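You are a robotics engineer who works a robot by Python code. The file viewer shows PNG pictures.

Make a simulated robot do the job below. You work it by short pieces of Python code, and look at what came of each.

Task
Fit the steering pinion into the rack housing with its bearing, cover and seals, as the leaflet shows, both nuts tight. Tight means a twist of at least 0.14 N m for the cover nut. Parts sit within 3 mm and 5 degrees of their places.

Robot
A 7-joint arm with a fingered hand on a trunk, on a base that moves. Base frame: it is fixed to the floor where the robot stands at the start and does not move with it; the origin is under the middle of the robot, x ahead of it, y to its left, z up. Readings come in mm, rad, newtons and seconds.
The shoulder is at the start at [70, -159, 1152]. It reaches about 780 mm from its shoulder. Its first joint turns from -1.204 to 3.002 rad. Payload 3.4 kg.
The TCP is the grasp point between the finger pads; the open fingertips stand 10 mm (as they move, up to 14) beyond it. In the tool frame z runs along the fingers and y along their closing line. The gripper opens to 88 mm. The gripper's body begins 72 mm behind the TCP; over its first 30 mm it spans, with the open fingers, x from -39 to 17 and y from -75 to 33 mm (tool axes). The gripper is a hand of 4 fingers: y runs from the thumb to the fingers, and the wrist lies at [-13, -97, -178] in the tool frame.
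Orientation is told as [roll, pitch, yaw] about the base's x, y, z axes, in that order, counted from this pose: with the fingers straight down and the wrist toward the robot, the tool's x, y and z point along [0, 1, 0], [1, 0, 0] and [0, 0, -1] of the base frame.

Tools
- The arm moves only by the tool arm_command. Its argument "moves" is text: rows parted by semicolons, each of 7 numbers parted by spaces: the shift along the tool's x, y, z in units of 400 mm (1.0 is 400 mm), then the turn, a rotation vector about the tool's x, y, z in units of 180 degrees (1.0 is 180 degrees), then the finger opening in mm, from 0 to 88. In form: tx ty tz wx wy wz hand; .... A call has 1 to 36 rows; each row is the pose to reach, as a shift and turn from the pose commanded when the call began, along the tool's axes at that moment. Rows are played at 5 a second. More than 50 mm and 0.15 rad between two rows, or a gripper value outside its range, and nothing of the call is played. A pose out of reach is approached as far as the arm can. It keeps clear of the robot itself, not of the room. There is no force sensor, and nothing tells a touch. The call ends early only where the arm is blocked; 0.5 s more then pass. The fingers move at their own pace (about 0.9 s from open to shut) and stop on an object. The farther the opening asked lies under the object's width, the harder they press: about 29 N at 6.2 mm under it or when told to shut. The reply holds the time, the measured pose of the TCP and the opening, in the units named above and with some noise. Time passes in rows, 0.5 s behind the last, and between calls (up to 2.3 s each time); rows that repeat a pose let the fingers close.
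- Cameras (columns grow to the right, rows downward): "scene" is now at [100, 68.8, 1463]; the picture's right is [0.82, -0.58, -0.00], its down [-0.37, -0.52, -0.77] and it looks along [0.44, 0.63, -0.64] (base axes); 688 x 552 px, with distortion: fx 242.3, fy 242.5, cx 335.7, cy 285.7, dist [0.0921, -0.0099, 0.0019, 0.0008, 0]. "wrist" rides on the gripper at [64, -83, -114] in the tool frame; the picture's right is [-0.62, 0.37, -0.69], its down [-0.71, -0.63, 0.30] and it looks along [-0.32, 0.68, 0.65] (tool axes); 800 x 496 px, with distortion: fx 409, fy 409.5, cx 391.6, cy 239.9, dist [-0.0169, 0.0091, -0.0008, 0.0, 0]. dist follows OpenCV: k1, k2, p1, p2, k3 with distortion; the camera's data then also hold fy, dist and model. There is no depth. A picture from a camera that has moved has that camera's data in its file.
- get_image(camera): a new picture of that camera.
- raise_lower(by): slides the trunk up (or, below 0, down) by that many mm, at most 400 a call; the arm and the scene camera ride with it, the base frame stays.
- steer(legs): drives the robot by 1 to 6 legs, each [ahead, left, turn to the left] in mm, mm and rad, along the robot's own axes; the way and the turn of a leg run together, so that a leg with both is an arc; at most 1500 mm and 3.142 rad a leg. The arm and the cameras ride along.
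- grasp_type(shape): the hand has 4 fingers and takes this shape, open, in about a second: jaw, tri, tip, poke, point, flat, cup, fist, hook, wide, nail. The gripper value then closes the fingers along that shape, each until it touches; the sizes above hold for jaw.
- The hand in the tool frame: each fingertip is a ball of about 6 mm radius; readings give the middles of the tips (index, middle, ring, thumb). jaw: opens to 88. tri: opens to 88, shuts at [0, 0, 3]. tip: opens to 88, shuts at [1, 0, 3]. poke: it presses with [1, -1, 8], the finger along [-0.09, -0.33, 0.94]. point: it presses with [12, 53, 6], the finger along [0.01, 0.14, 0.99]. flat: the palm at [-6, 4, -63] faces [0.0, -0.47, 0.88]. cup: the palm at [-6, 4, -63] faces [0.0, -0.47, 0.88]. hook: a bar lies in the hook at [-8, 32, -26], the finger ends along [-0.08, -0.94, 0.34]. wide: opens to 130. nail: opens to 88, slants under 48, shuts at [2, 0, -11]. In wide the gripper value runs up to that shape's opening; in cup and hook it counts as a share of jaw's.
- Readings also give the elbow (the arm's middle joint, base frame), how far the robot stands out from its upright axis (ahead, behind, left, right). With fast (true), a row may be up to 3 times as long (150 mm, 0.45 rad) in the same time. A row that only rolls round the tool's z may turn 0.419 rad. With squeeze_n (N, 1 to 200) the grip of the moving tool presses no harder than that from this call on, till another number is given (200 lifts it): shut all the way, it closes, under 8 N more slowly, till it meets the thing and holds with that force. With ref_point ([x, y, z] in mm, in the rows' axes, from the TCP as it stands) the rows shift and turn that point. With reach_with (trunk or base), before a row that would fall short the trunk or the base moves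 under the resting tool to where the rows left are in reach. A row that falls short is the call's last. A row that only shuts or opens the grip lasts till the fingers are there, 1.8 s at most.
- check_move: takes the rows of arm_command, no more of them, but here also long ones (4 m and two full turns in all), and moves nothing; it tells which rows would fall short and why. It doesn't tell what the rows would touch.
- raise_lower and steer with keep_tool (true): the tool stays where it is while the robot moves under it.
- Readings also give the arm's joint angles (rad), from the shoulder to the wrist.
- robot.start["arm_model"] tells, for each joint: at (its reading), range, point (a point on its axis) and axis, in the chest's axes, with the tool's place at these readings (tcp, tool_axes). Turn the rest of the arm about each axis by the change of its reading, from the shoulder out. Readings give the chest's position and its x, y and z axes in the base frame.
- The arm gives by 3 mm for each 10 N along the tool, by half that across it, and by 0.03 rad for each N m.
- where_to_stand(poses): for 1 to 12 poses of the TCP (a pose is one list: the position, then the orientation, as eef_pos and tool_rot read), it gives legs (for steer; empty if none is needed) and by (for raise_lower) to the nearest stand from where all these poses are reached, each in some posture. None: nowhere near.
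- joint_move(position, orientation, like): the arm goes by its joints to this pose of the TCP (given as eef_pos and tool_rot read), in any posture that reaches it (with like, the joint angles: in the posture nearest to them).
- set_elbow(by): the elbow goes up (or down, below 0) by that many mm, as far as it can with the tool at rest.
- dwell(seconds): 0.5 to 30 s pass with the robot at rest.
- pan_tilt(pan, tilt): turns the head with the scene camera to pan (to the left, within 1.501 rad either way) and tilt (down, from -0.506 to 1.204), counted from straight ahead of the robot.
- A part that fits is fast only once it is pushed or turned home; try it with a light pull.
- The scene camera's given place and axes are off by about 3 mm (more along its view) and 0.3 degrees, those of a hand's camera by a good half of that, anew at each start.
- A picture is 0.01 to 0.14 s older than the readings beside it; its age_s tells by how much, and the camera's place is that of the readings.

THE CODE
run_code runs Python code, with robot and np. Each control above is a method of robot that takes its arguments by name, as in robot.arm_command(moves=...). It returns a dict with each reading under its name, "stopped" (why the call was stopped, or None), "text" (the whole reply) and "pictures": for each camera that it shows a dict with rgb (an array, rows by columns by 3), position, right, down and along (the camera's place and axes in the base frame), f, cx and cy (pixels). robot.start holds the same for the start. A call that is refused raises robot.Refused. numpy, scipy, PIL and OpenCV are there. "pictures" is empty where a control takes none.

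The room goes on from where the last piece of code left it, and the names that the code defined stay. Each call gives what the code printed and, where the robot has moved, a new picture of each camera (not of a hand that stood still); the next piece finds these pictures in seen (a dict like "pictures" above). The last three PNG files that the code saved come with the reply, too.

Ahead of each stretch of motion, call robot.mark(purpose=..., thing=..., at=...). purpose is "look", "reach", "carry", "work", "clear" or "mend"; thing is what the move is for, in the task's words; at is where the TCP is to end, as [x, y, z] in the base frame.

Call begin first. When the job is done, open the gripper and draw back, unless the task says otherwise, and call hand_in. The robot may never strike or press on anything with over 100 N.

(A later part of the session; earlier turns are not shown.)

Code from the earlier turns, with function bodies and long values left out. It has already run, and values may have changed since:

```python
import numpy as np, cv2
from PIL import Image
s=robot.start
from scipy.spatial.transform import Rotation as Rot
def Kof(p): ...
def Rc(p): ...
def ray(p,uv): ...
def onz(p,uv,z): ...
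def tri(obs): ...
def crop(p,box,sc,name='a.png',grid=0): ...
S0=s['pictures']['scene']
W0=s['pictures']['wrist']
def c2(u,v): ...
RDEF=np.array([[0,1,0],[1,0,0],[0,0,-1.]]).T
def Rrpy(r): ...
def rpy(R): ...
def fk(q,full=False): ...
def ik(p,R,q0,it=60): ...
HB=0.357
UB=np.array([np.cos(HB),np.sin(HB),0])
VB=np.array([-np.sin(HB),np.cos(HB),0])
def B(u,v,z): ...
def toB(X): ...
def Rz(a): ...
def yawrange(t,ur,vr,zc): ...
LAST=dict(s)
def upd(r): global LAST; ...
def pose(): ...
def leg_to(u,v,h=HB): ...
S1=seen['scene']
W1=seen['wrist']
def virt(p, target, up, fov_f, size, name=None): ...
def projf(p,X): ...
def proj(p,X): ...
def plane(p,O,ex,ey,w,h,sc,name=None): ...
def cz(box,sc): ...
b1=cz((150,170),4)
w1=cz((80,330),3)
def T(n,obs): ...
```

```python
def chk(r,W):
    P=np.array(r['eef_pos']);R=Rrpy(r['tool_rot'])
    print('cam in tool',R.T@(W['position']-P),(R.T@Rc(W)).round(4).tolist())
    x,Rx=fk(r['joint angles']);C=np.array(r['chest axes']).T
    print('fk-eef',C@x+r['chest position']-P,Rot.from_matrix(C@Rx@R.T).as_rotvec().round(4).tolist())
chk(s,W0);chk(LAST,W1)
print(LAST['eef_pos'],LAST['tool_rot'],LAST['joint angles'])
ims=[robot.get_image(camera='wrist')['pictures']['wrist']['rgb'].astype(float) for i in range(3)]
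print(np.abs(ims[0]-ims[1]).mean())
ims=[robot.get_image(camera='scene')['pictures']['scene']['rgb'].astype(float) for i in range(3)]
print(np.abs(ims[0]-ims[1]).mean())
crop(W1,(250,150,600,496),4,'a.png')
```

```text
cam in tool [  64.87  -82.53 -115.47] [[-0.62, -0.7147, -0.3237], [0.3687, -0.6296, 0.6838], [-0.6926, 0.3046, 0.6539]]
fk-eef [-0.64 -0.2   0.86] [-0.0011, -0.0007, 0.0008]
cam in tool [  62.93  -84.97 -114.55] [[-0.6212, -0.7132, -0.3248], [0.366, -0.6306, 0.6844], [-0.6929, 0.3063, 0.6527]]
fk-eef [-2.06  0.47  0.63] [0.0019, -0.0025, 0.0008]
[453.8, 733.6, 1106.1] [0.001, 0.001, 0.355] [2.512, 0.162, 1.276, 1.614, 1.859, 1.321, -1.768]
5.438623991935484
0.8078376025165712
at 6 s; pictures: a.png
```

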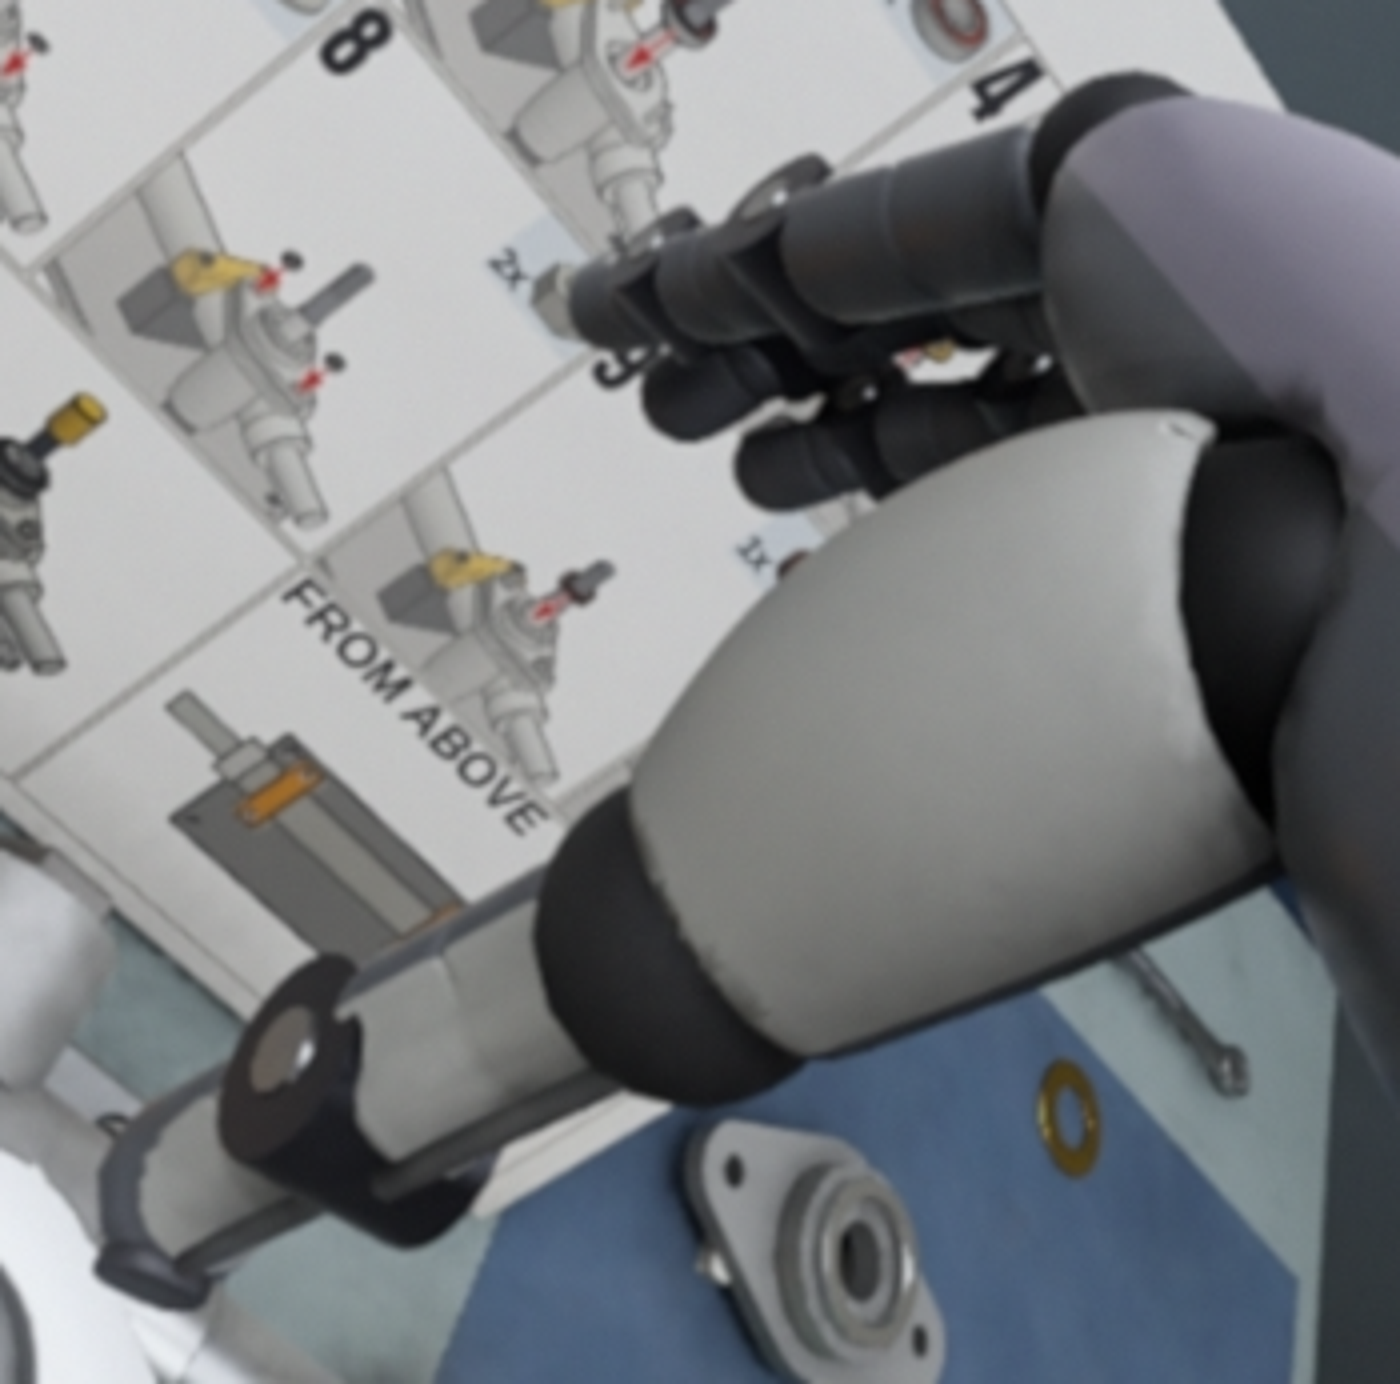

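```python
from scipy.spatial.transform import Slerp
def RY(yaw,tilt=0,pitch=0):
    # yaw (deg, rel. bench), then tilt about tool y, pitch about tool x
    return Rz(HB+np.radians(yaw))@RDEF@Rot.from_rotvec([0,np.radians(tilt),0]).as_matrix()@Rot.from_rotvec([np.radians(pitch),0,0]).as_matrix()
def meas(): return np.array(LAST['eef_pos'],float),Rrpy(LAST['tool_rot'])
CP,CR=meas();CG=88.
def resync():
    global CP,CR
    CP,CR=meas()
def plan(wps,step=42,rstep=0.13,blend=40,acc=3,endslow=True):
    # wps: list of (pos,R,grip); None keeps
    P=[CP.copy()];Rs=[CR.copy()];G=[CG]
    for w in wps:
        w=list(w)+[None]*(3-len(w))
        P.append(P[-1] if w[0] is None else np.array(w[0],float));Rs.append(Rs[-1] if w[1] is None else w[1]);G.append(G[-1] if w[2] is None else w[2])
    P=np.array(P);G=np.array(G,float);n=len(P)-1
    sl=Slerp(np.arange(n+1),Rot.from_matrix(np.array(Rs)))
    L=np.linalg.norm(np.diff(P,axis=0),axis=1)
    ts=np.linspace(0,n,200*n+1);X=np.array([np.interp(ts,np.arange(n+1),P[:,k]) for k in range(3)]).T
    for i in range(1,n):
        b=blend[i-1] if hasattr(blend,'__len__') else blend
        b=min(b,L[i-1]/2,L[i]/2)
        if b<0.5: continue
        a0=i-b/L[i-1];a1=i+b/L[i];A=P[i]+(P[i-1]-P[i])*b/L[i-1];C=P[i]+(P[i+1]-P[i])*b/L[i]
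        m=(ts>a0)&(ts<a1);w=np.interp(ts[m],[a0,i,a1],[0,.5,1])[:,None];X[m]=(1-w)**2*A+2*w*(1-w)*P[i]+w*w*C
    RR=sl(ts);dr=(RR[1:]*RR[:-1].inv()).magnitude()
    st=np.array(step,float)[np.minimum((ts[:-1]+1e-9).astype(int),n-1)] if hasattr(step,'__len__') else step
    c=np.r_[0,np.cumsum(np.maximum(np.maximum(np.linalg.norm(np.diff(X,axis=0),axis=1)/st,dr/rstep),1e-6))];tot=c[-1]
    for N in range(1,200):
        v=np.minimum(1,np.minimum((np.arange(N)+1)/acc,(N-np.arange(N))/acc if endslow else 1))
        if v.sum()>=tot: break
    tt=np.interp(np.cumsum(v)/v.sum()*tot,c,ts)
    return [(np.array([np.interp(t,ts,X[:,k]) for k in range(3)]),sl(min(t,n)).as_matrix(),float(np.interp(t,np.arange(n+1),G))) for t in tt]
def rowtxt(pl):
    return '; '.join(' '.join('%.6f'%a for a in np.r_[CR.T@(p-CP)/400,Rot.from_matrix(CR.T@R).as_rotvec()/np.pi])+' %.2f'%g for p,R,g in pl)
LOG=[]
def status():
    P,R=meas();print('t',LAST['t'],'tcp',toB(P),'meas-cmd',toB(P)-toB(CP),'rot',Rot.from_matrix(R@CR.T).as_rotvec().round(4).tolist(),'w',LAST['gripper_width'],'q',LAST['joint angles'],'chest z',LAST['chest position'][2])
def play(pl,**kw):
    global CP,CR,CG
    for i in range(0,len(pl),36):
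        ch=pl[i:i+36]
        r=upd(robot.arm_command(moves=rowtxt(ch),**kw))
        CP,CR,CG=ch[-1][0].copy(),ch[-1][1].copy(),ch[-1][2]
        LOG.append((CP.copy(),CR.copy(),{k:v for k,v in r.items() if k!='pictures'}))
        if r.get('stopped'): print(r['text']);break
    status();return r
def go(wps,kw={},**k): return play(plan(wps,**k),**kw)
def check(wps,**k):
    pl=plan(wps,**k);n=len(pl)
    if n>36: pl=[pl[i] for i in np.linspace(0,n-1,36).round().astype(int)]
    print(n,'rows:',robot.check_move(moves=rowtxt(pl))['text'])
VW={}
def snap(name,cam='wrist',n=6):
    ps=[robot.get_image(camera=cam)['pictures'][cam] for i in range(n)]
    p=dict(ps[-1]);p['rgb']=np.mean([q['rgb'] for q in ps],0).round().astype(np.uint8)
    p['rd']={k:v for k,v in LAST.items() if k!='pictures'};p['CP']=CP.copy();p['CR']=CR.copy();VW[name]=p;return p
def mark(pu,th,X): robot.mark(purpose=pu,thing=th,at=[round(float(a),1) for a in X])
W1=snap('w1');S1=snap('s1','scene')
check([(B(215,440,1100),RY(25),50),(B(370,365,1085),RY(45),50)])
mark('reach','steering pinion',B(215,440,1100))
r=upd(robot.grasp_type(shape='tri'));print(r['fingertips'])
r=go([(B(215,440,1100),RY(25),50)]);print(r['text']);print(r['pictures'].keys())
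W2=snap('w2');S2=snap('s2','scene')
```

```text
12 rows: would fall short: row 9, 10, 11, 12 (row 9: joint 7 at its end (1 is at the shoulder); short by 22.0 mm and 0.052 rad; another posture of the arm reaches the last pose; with reach_with the robot looks for a place from which the rows are in reach)
fingertips at the last pose, as now bent (base frame): [[745.0, 579.0, 1083.0], [758.0, 574.0, 1082.0], [771.0, 568.0, 1085.0], [708.0, 487.0, 1083.0]]
[[6.7, 49.3, 1.7], [-6.1, 49.6, 3.6], [-21.0, -5.2, -41.1], [-0.1, -49.8, 1.5]]
t 10.3 tcp [ 213.7   441.03 1098.9 ] meas-cmd [-1.3   1.03 -1.1 ] rot [0.0035, 0.0007, -0.0063] w 49.1 q [2.414, 0.904, 1.248, 1.852, 1.847, 1.204, -2.623] chest z 1062.8
t: 10.3
eef_pos: [557.9, 549.4, 1098.9]
tool_rot: [0.003, -0.002, 0.787]
gripper_width: 49.1
shape: tri
fingertips: [[6.7, 30.2, 2.7], [-8.6, 31.4, 2.9], [-20.6, -6.1, -46.9], [0.3, -31.3, 2.5]]
joint angles: [2.414, 0.904, 1.248, 1.852, 1.847, 1.204, -2.623]
elbow: [391.5, 207.0, 1204.5]
joints allow a turn about the tool's z of: [2.618, -0.175]
trunk travel left (down, up): [-685.0, 155.0]
robot x, y, heading: [77.4, 475.3, 0.359]
stands out: [538.0, 248.0, 262.0, 434.0]
chest position: [74.9, 474.6, 1062.8]
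chest axes: [[0.9375, 0.348, -0.0004], [-0.348, 0.9375, 0.0013], [0.0009, -0.001, 1.0]]
head pan, tilt: [-0.049, 0.901]
dict_keys([])
at 10 s; pictures: scene, wrist
```

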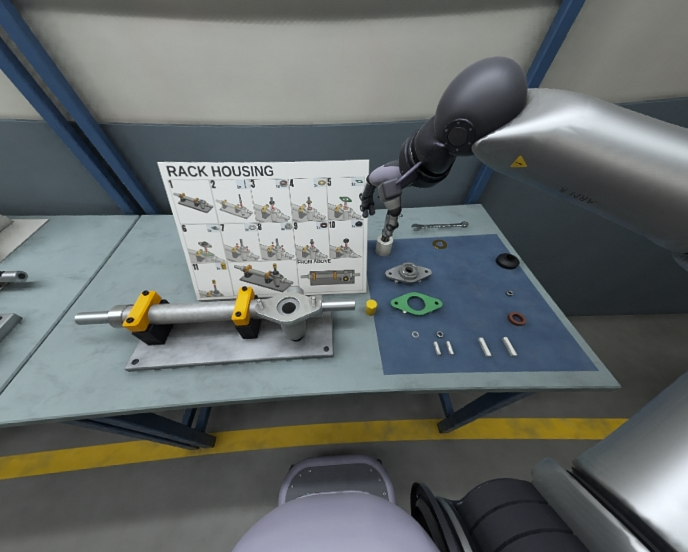

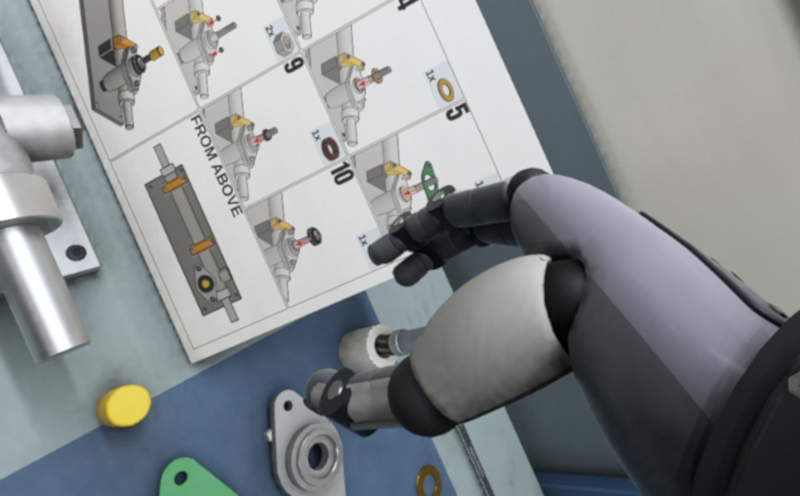

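```python
t=np.radians(28);ey=-(np.sin(t)*UB+np.array([0,0,np.cos(t)]))
plane(W2,B(232,680,855)-ey*310,-VB,ey,260,330,4,'a.png')
crop(S2,(340,180,640,400),5,'b.png')
crop(W2,(80,280,560,496),3.3,'c.png')
```

```text
at 10 s; pictures: a.png, b.png, c.png
```

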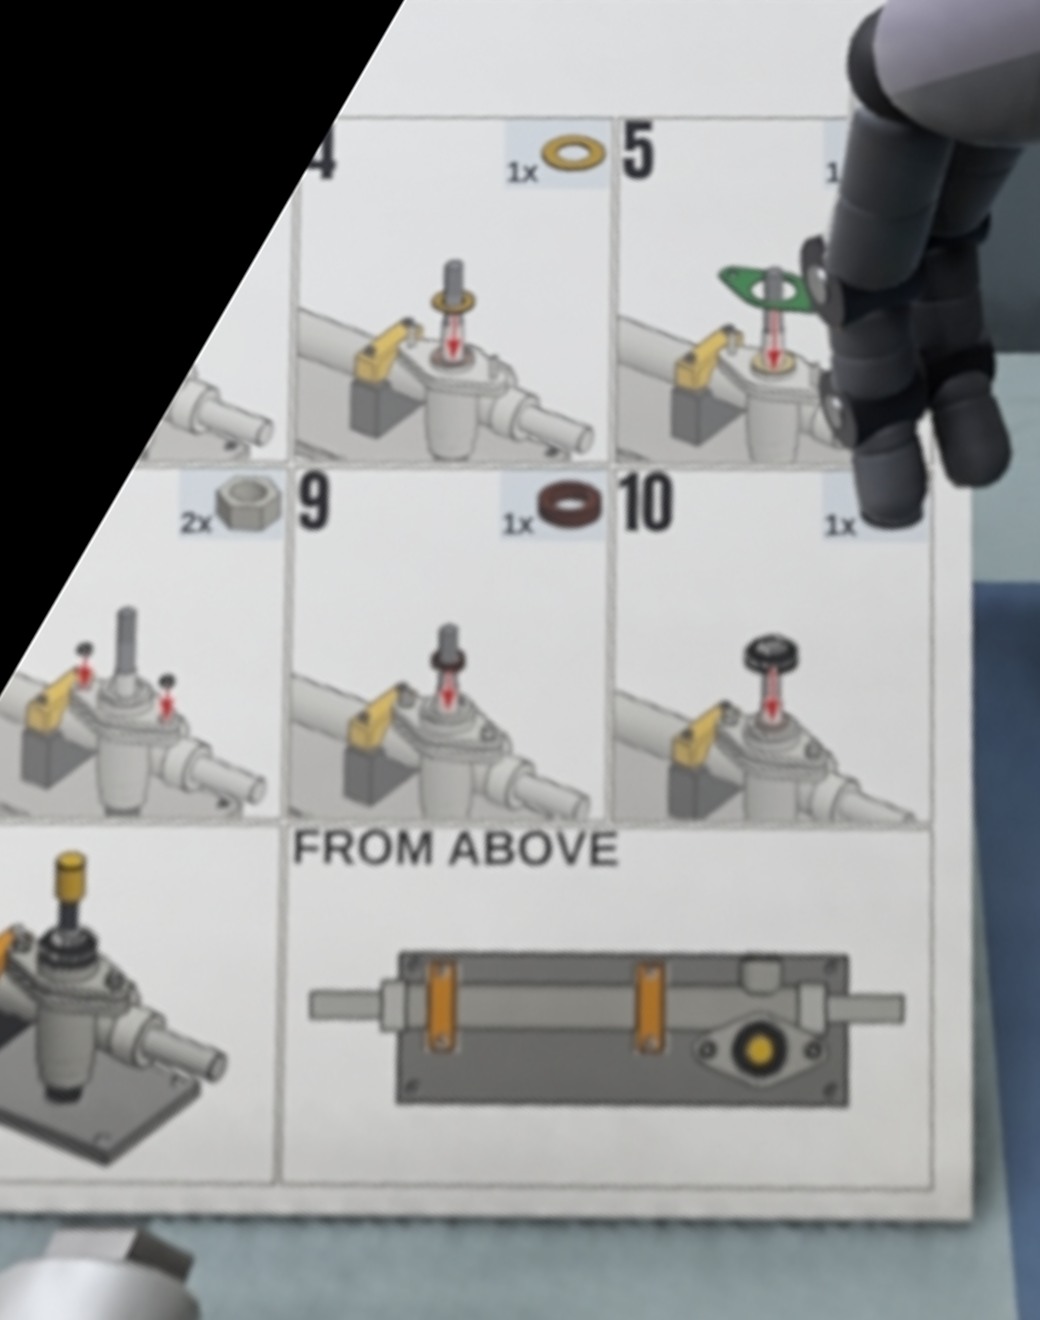

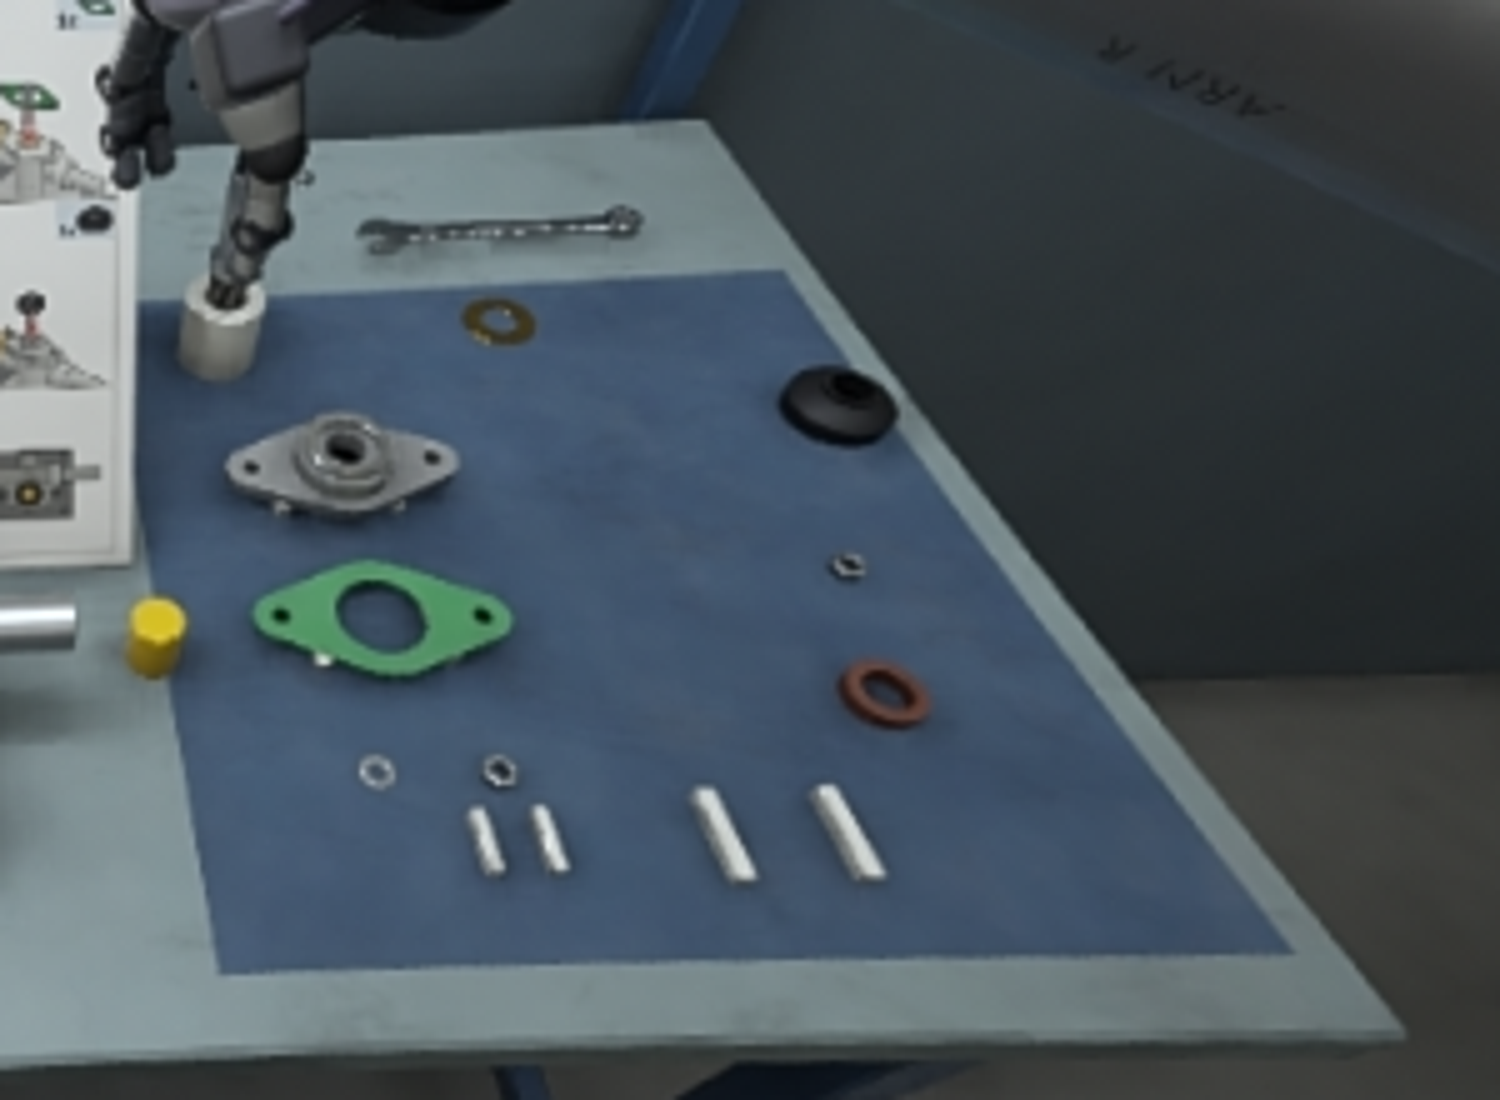

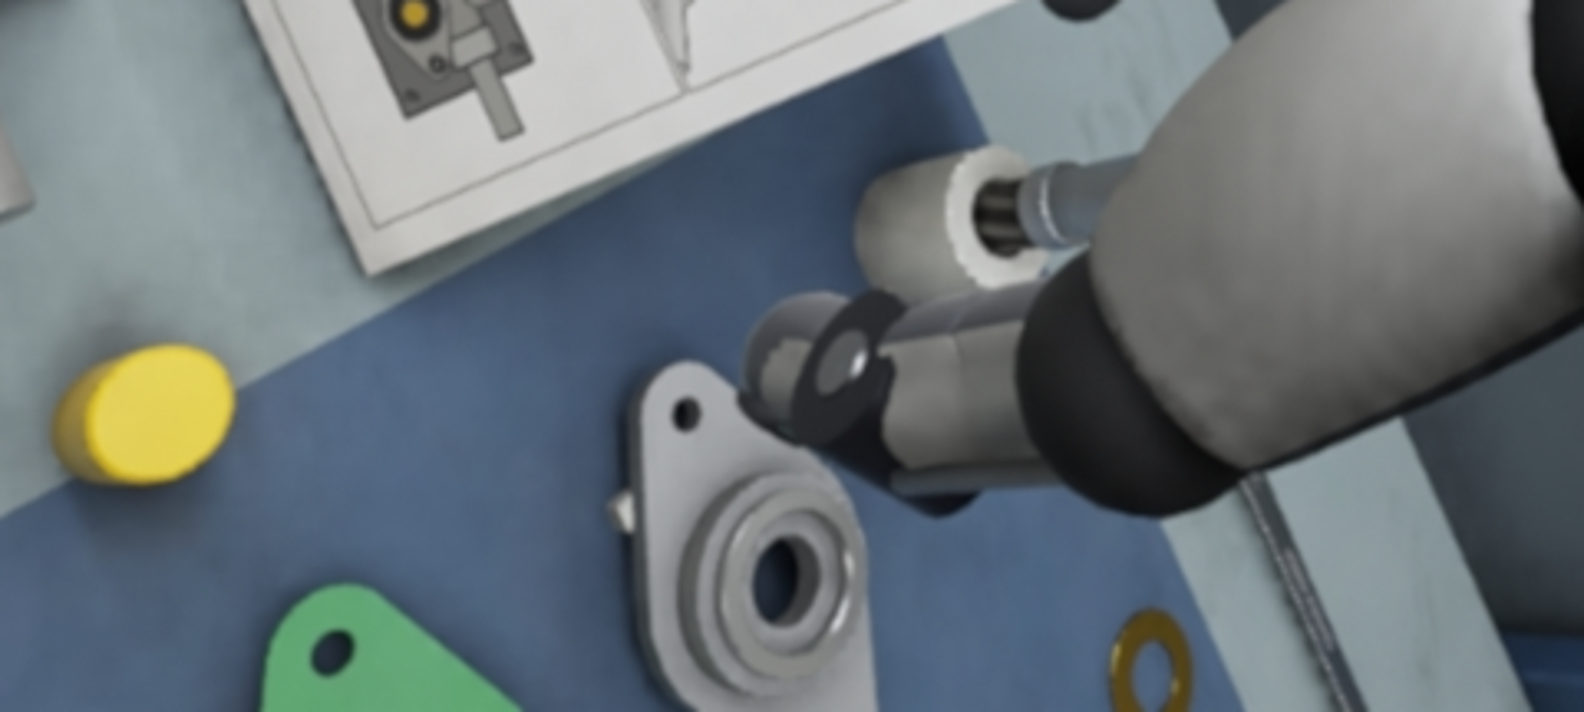

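```python
def top(p,u0,u1,v0,v1,z,sc,name=None,grid=10):
    im=plane(p,B(u1,v1,z),-VB,-UB,v1-v0,u1-u0,sc)
    if grid:
        for u in np.arange(np.ceil(u0/grid)*grid,u1,grid):
            y=int(round((u1-u)*sc));cv2.line(im,(0,y),(8,y),(255,0,0),1);cv2.putText(im,'%d'%u,(10,y+4),0,0.4,(255,255,0),1)
        for v in np.arange(np.ceil(v0/grid)*grid,v1,grid):
            x=int(round((v1-v)*sc));cv2.line(im,(x,0),(x,8),(255,0,0),1);cv2.putText(im,'%d'%v,(x-12,22),0,0.4,(255,255,0),1)
    if name: Image.fromarray(im).save(name)
    return im
top(W0,40,460,0,300,853,3.5,'a.png',20)
top(S2,0,620,0,1080,853,1.5,'b.png',50)
```

```text
at 10 s; pictures: a.png, b.png
```

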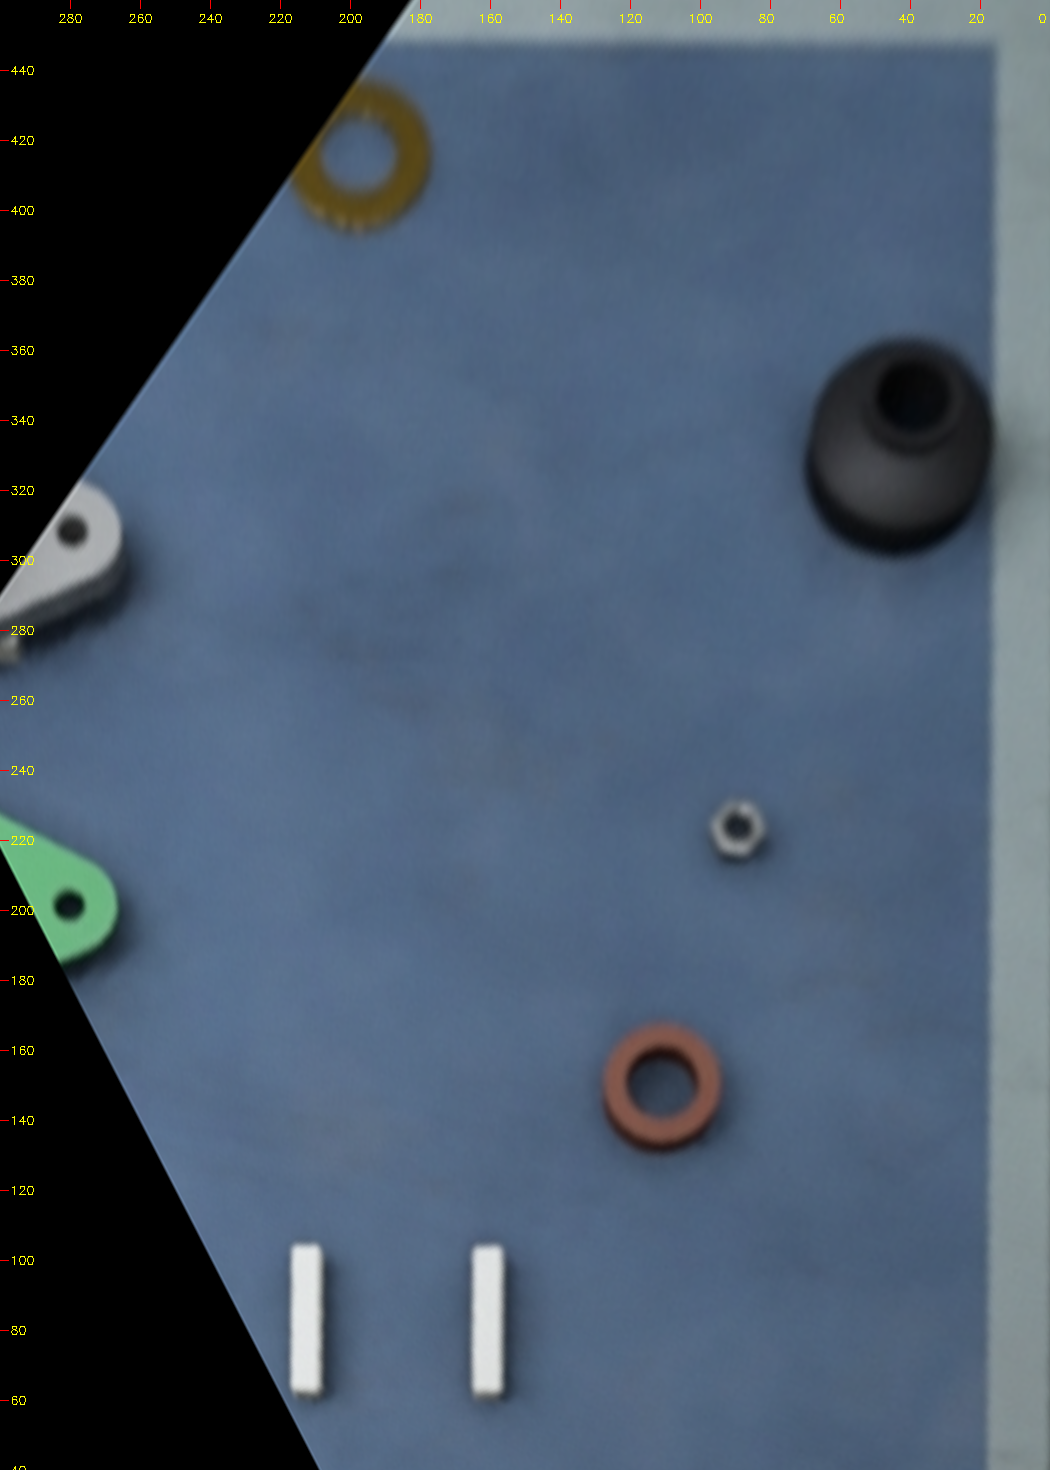

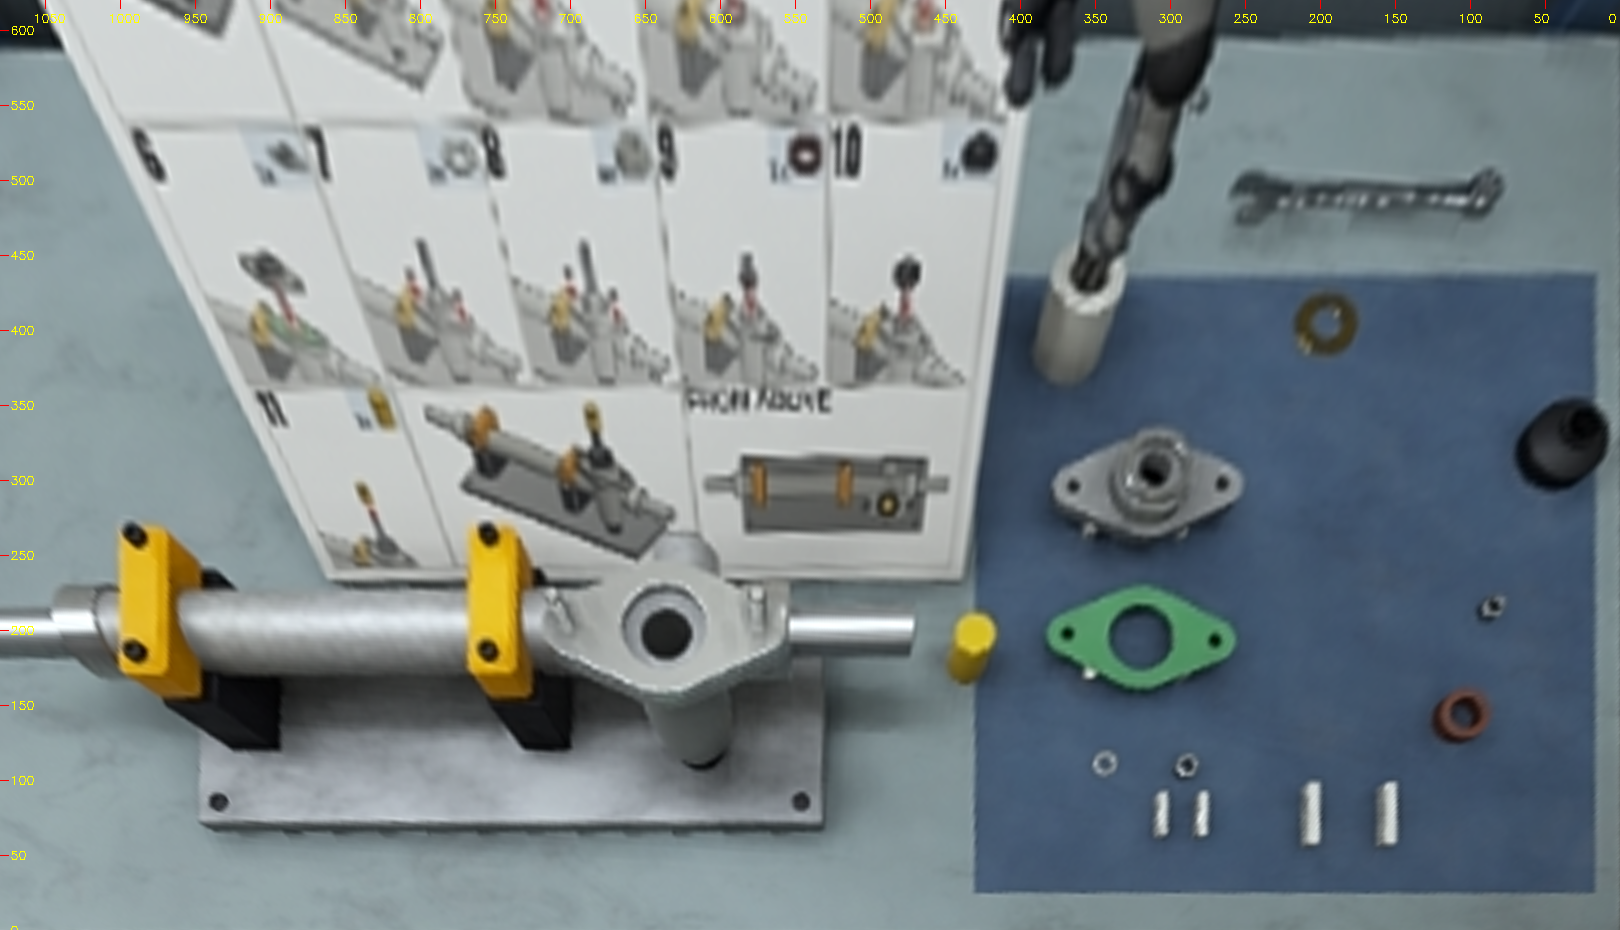

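```python
crop(S0,(385,225,425,295),14,'a.png')
w2=cz((80,280),3.3)
T('cover holeL',[(W1,w1(1060,337)),(W2,w2(686,413))])
T('shim',[(W1,w1(1311,298)),(W2,w2(1151,678)),(W0,(185,9))])
T('stand top',[(S1,b1(942,280)),(W2,w2(1003,217))])
T('stand top',[(S0,c2(905,515)),(W2,w2(1003,217))])
o,d=ray(S0,c2(938,345));print([toB(o+d*k) for k in np.arange(880,960,20)])
for yw in (10,0):
  check([(B(385,369,1080),RY(yw),44),(B(385,369,1015),RY(yw),44)])
```

```text
cover holeL [284.42 368.18 878.84] [(-0.2, 0.3), (0.5, -0.3)]
shim [400.92 196.58 865.28] [(-0.1, 0.4), (-0.2, -0.5), (0.4, -0.2)]
stand top [451.15 346.75 837.44] [(0.5, -0.0), (-0.5, -1.3)]
stand top [389.32 367.39 899.24] [(0.9, -0.9), (-4.6, 0.1)]
[array([ 365.4 ,  366.12, 1053.75]), array([ 382.42,  371.02, 1044.45]), array([ 399.43,  375.91, 1035.15]), array([ 416.45,  380.81, 1025.85])]
8 rows: every row is in reach
fingertips at the last pose, as now bent (base frame): [[764.0, 563.0, 1012.0], [772.0, 550.0, 1012.0], [747.0, 520.0, 1061.0], [715.0, 526.0, 1012.0]]
8 rows: every row is in reach
fingertips at the last pose, as now bent (base frame): [[767.0, 558.0, 1012.0], [774.0, 545.0, 1012.0], [743.0, 520.0, 1061.0], [713.0, 531.0, 1012.0]]
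at 10 s; pictures: scene, wrist, a.png
```

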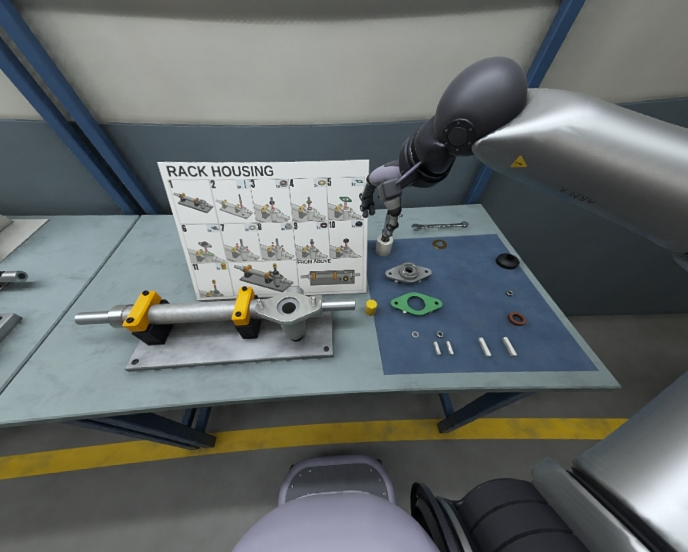

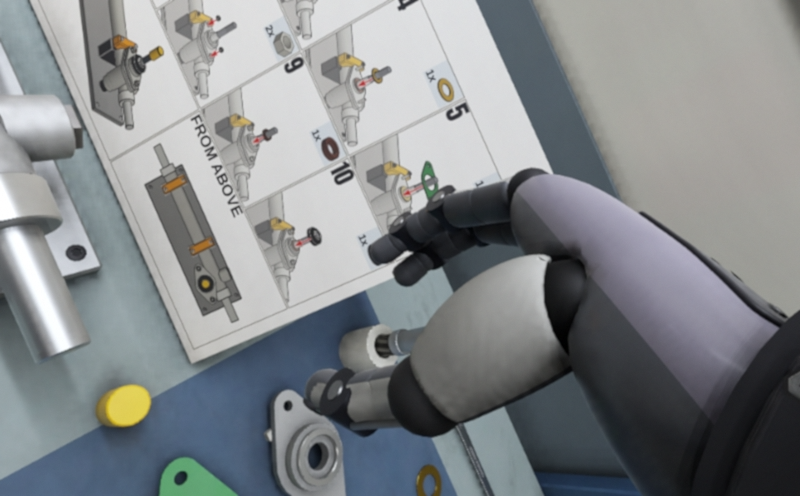

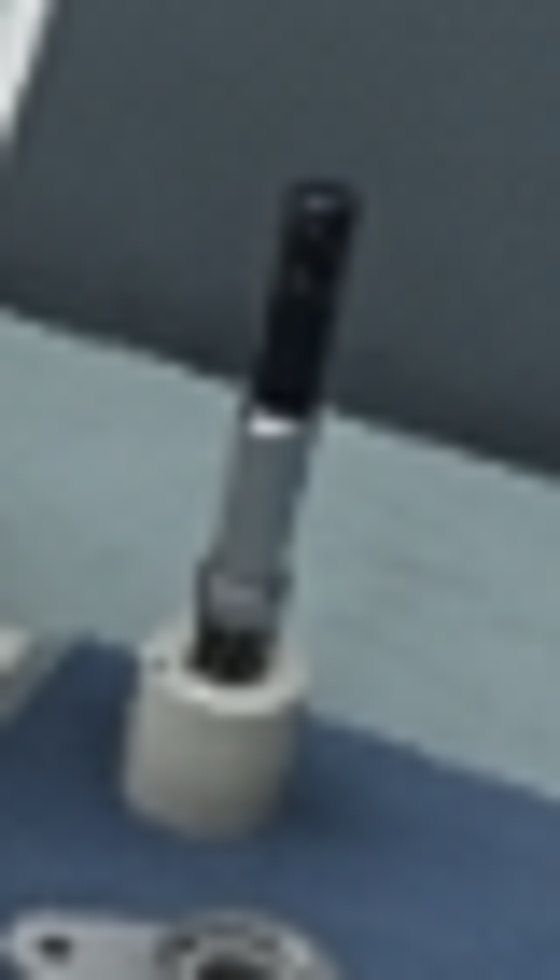

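```python
mark('reach','steering pinion',B(385,367,1085))
r=go([(B(330,372,1095),RY(12),46),(B(385,367,1085),RY(8),44)])
W3=snap('w3');S3=snap('s3','scene')
crop(W3,(60,200,480,496),3.8,'a.png')
```

```text
t 12.3 tcp [ 381.76  368.53 1084.7 ] meas-cmd [-3.24  1.53 -0.3 ] rot [0.0054, -0.0016, 0.0004] w 43.5 q [2.155, 0.583, 1.189, 1.056, 1.826, 1.148, -2.838] chest z 1062.8
at 12 s; pictures: scene, wrist, a.png
```

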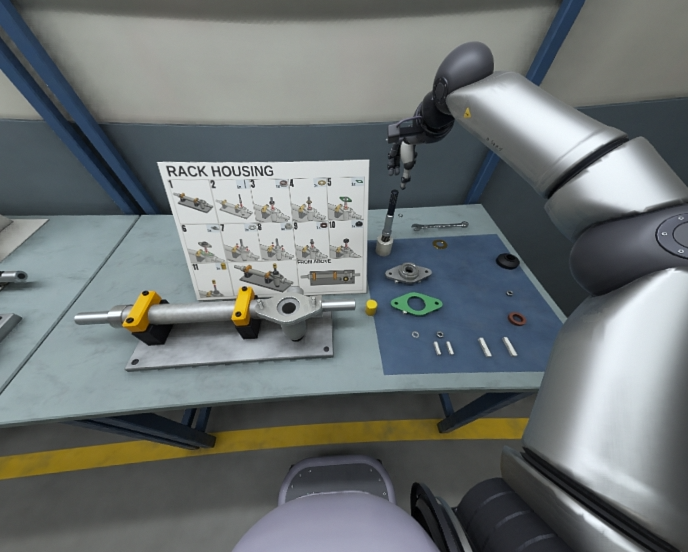

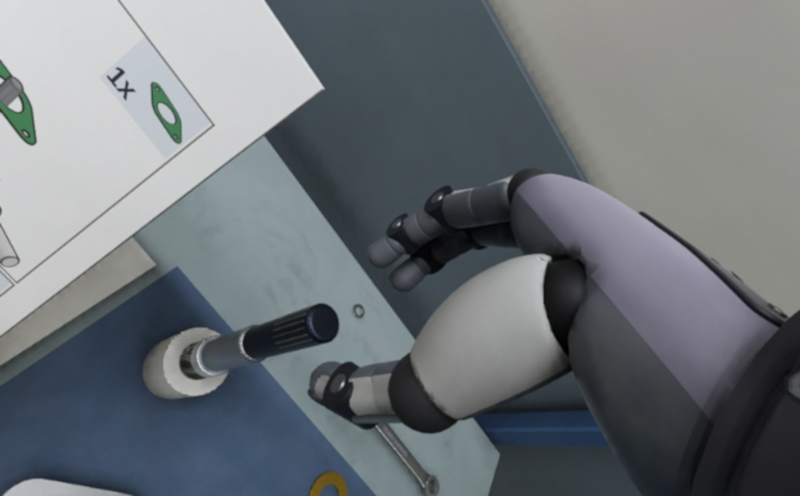

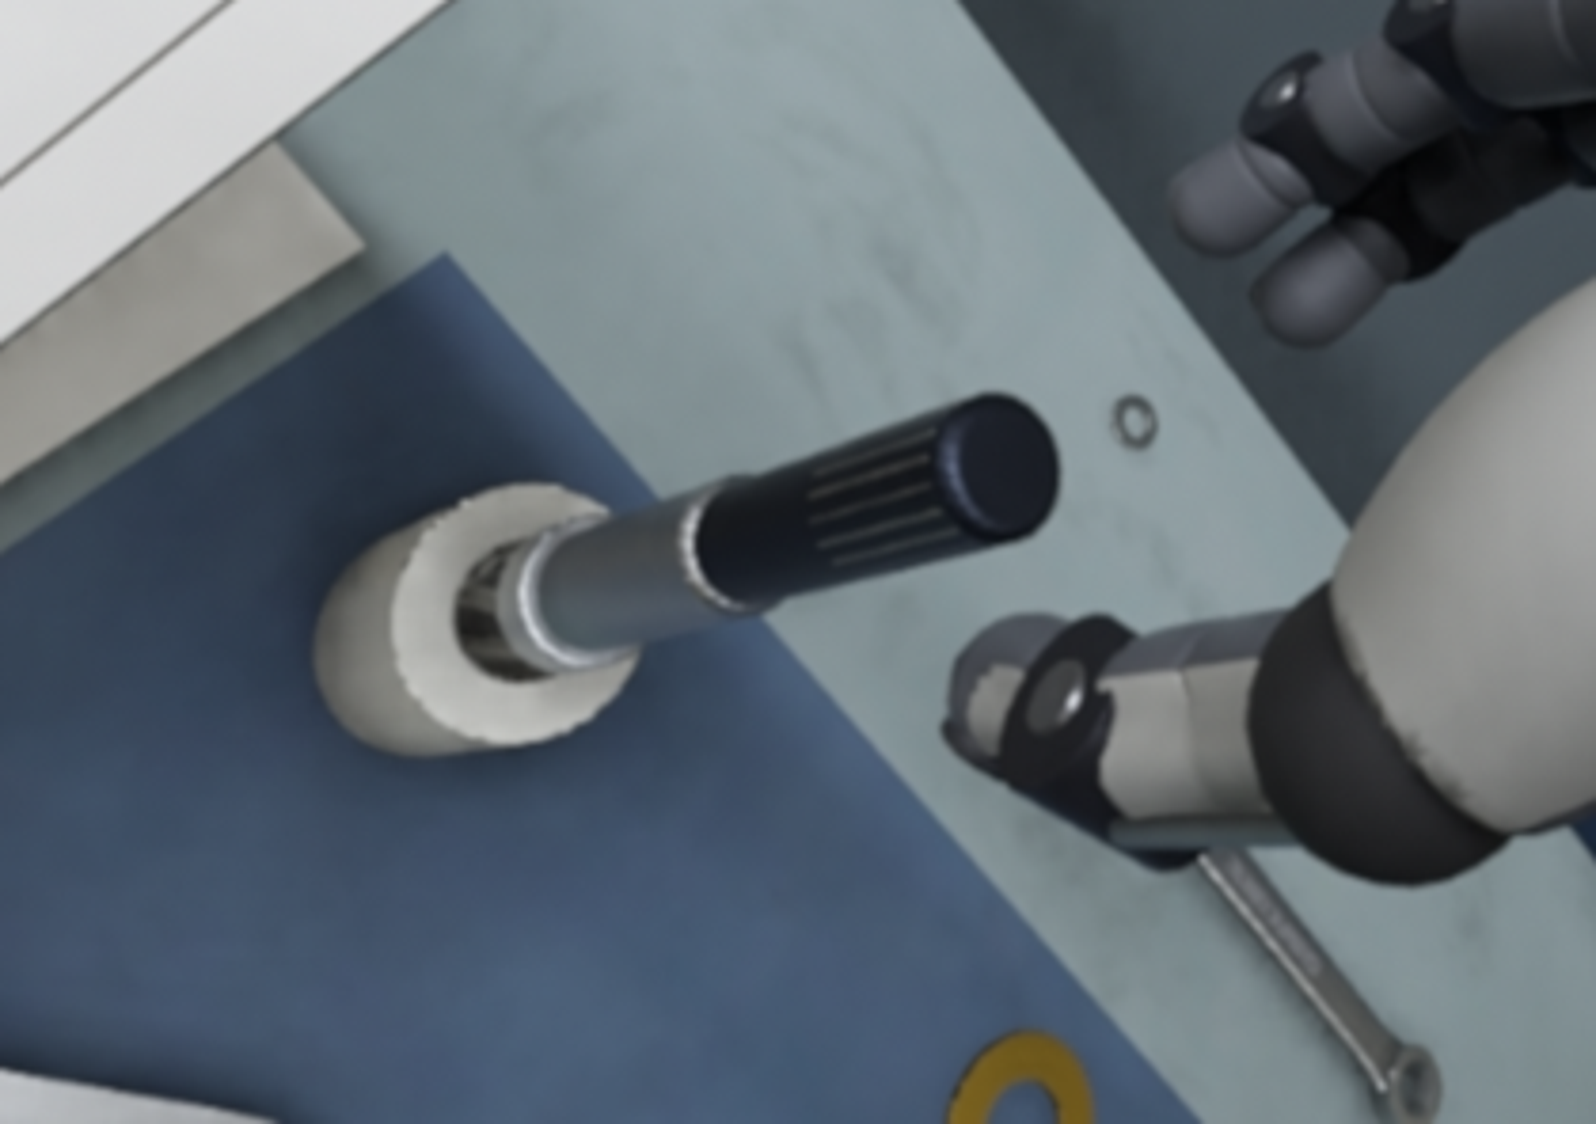

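```python
from scipy.optimize import least_squares
def circ(c,r,n=(0,0,1),N=72,a0=0,a1=360):
    n=np.array(n,float);n/=np.linalg.norm(n);e1=UB-n*(UB@n)
    if np.linalg.norm(e1)<0.3: e1=VB-n*(VB@n)
    e1/=np.linalg.norm(e1);e2=np.cross(n,e1);a=np.radians(np.linspace(a0,a1,N))
    return np.array(c)+r*(np.cos(a)[:,None]*e1+np.sin(a)[:,None]*e2)
def over(p,box,sc,curves=(),pts=(),name='a.png',gamma=1,ticks=True):
    x0,y0,x1,y1=box
    im=np.array(Image.fromarray(p['rgb']).crop(box).resize((int((x1-x0)*sc),int((y1-y0)*sc)),Image.BICUBIC))
    if gamma!=1: im=(255*(im/255.)**gamma).astype(np.uint8)
    cols=[(255,0,0),(0,255,0),(0,200,255),(255,0,255),(255,255,0)]
    for i,c in enumerate(curves):
        q=(proj(p,c)+.5-[x0,y0])*sc-.5
        for a in q: cv2.circle(im,tuple(int(round(b)) for b in a),1,cols[i%5],-1)
    for i,c in enumerate(pts):
        a=(proj(p,c)[0]+.5-[x0,y0])*sc-.5;cv2.drawMarker(im,tuple(int(round(b)) for b in a),cols[i%5],cv2.MARKER_CROSS,12,1)
    if name: Image.fromarray(im).save(name)
    return im
def tipc(p):
    r=p['rd'];P=np.array(r['eef_pos']);R=Rrpy(r['tool_rot']);o=[]
    for t in r['fingertips']:
        X=P+R@t;o.append(circ(X,6,X-p['position'],40))
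    return o
def camtool(p):
    r=p['rd'];P=np.array(r['eef_pos']);R=Rrpy(r['tool_rot']);return R.T@(p['position']-P),R.T@Rc(p)
for k in('w1','w2','w3'): print(camtool(VW[k])[0],Rot.from_matrix(camtool(VW[k])[1]).as_rotvec().round(4).tolist())
over(W3,(280,200,480,440),5,tipc(W3),name='a.png',gamma=0.7)
w3=cz((60,200),3.8)
T('stand top',[(W2,w2(1003,217)),(W3,w3(517,615))])
T('shim',[(W1,w1(1311,298)),(W2,w2(1151,678)),(W3,w3(1021,1112))])
T('mat bl',[(W2,w2(941,36)),(W3,w3(445,255))]) 
T('top',[(S0,cz((385,225),14)(323,203)),(W3,w3(1001,466))]) 
T('washer2',[(S1,b1(1002,182)),(S0,c2(1073,489)),(W3,w3(1134,421))]) 
T('leaflet tr',[(S0,c2(860,219)),(W3,(324,89)),(S3,(369,159))]) 
```

```text
[  62.93  -84.97 -114.55] [-0.7861, 0.7652, 2.2434]
[  64.12  -84.8  -116.18] [-0.7847, 0.762, 2.2407]
[  61.76  -82.78 -114.39] [-0.7871, 0.76, 2.2439]
stand top [384.48 367.52 910.97] [(0.2, 0.6), (-0.5, -0.8)]
shim [405.24 192.89 861.35] [(-0.7, -0.9), (0.6, -0.7), (0.0, 2.8)]
mat bl [434.86 421.88 865.88] [(-0.3, -2.1), (1.2, 3.0)]
top [ 388.06  367.31 1043.88] [(1.2, -0.7), (-10.1, -0.7)]
washer2 [554.01 281.05 856.24] [(0.6, -1.0), (0.6, 0.0), (-4.9, -1.0)]
leaflet tr [ 389.93  439.88 1116.55] [(1.2, -0.1), (-17.7, 0.4), (-0.4, -1.5)]
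at 12 s; pictures: a.png
```

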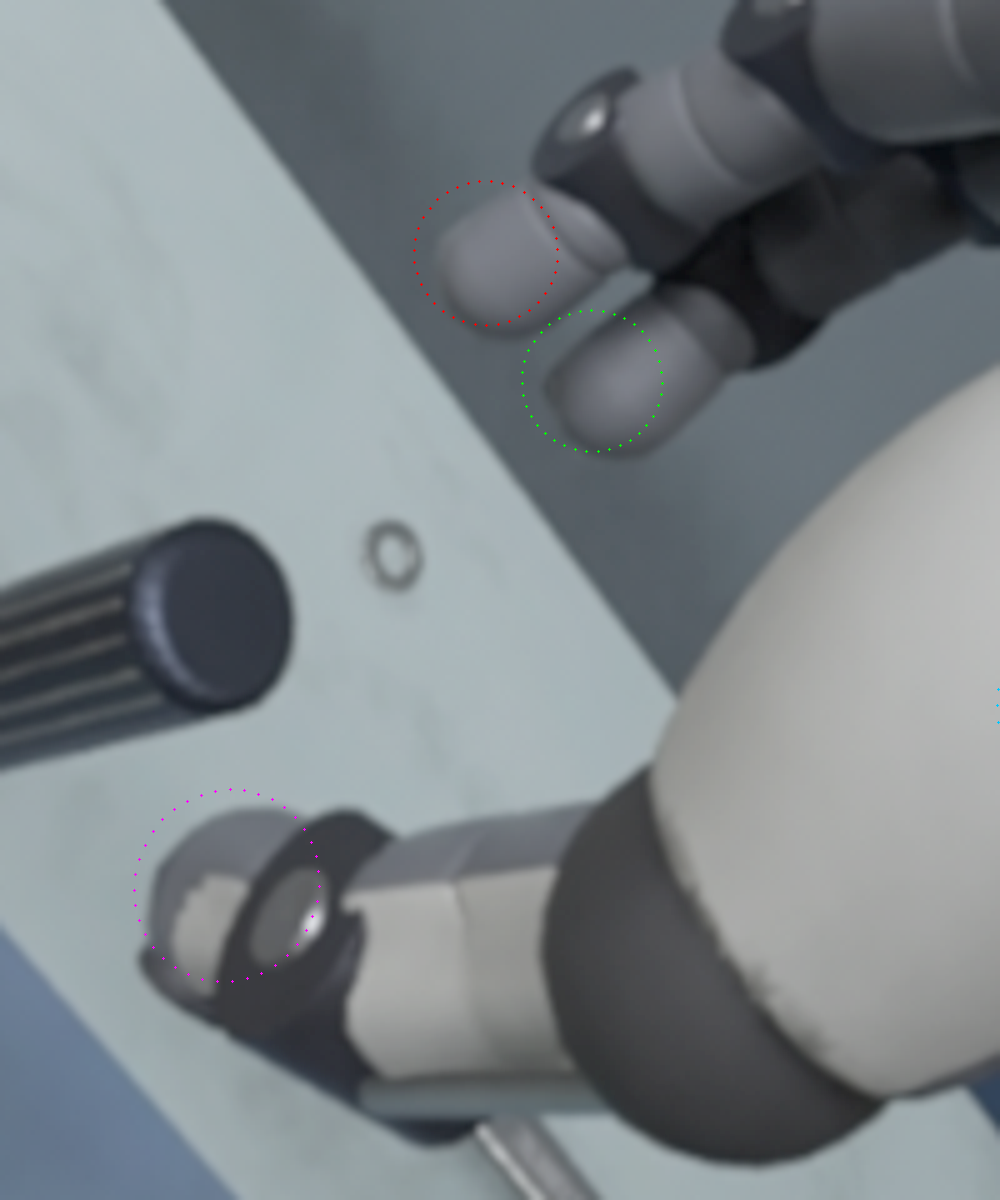

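```python
def onaxis(p,uv,u,v):
    o,d=ray(p,uv);q=B(u,v,0)-o;k=(q[:2]@d[:2])/(d[:2]@d[:2]);X=o+k*d;return toB(X)
for n,a in [('top',(1001,466)),('step',(748,541)),('collar',(582,597)),('stand',(517,615)),('base',(418,650))]:
    print(n,onaxis(W3,w3(*a),384.5,367.5))
cs=[circ(B(384.5,367.5,1043),7),circ(B(384.5,367.5,985),9.8),circ(B(384.5,367.5,911),22),circ(B(384.5,367.5,862),22),circ(B(384.5,367.5,933),12)]
over(W3,(130,280,360,420),7,cs,name='a.png')
over(W2,(320,300,440,390),8,cs,name='b.png')
```

```text
top [ 384.46  367.43 1055.3 ]
step [384.54 367.58 995.91]
collar [384.11 366.79 939.13]
stand [384.21 366.97 911.4 ]
base [383.7  366.06 859.53]
at 12 s; pictures: a.png, b.png
```

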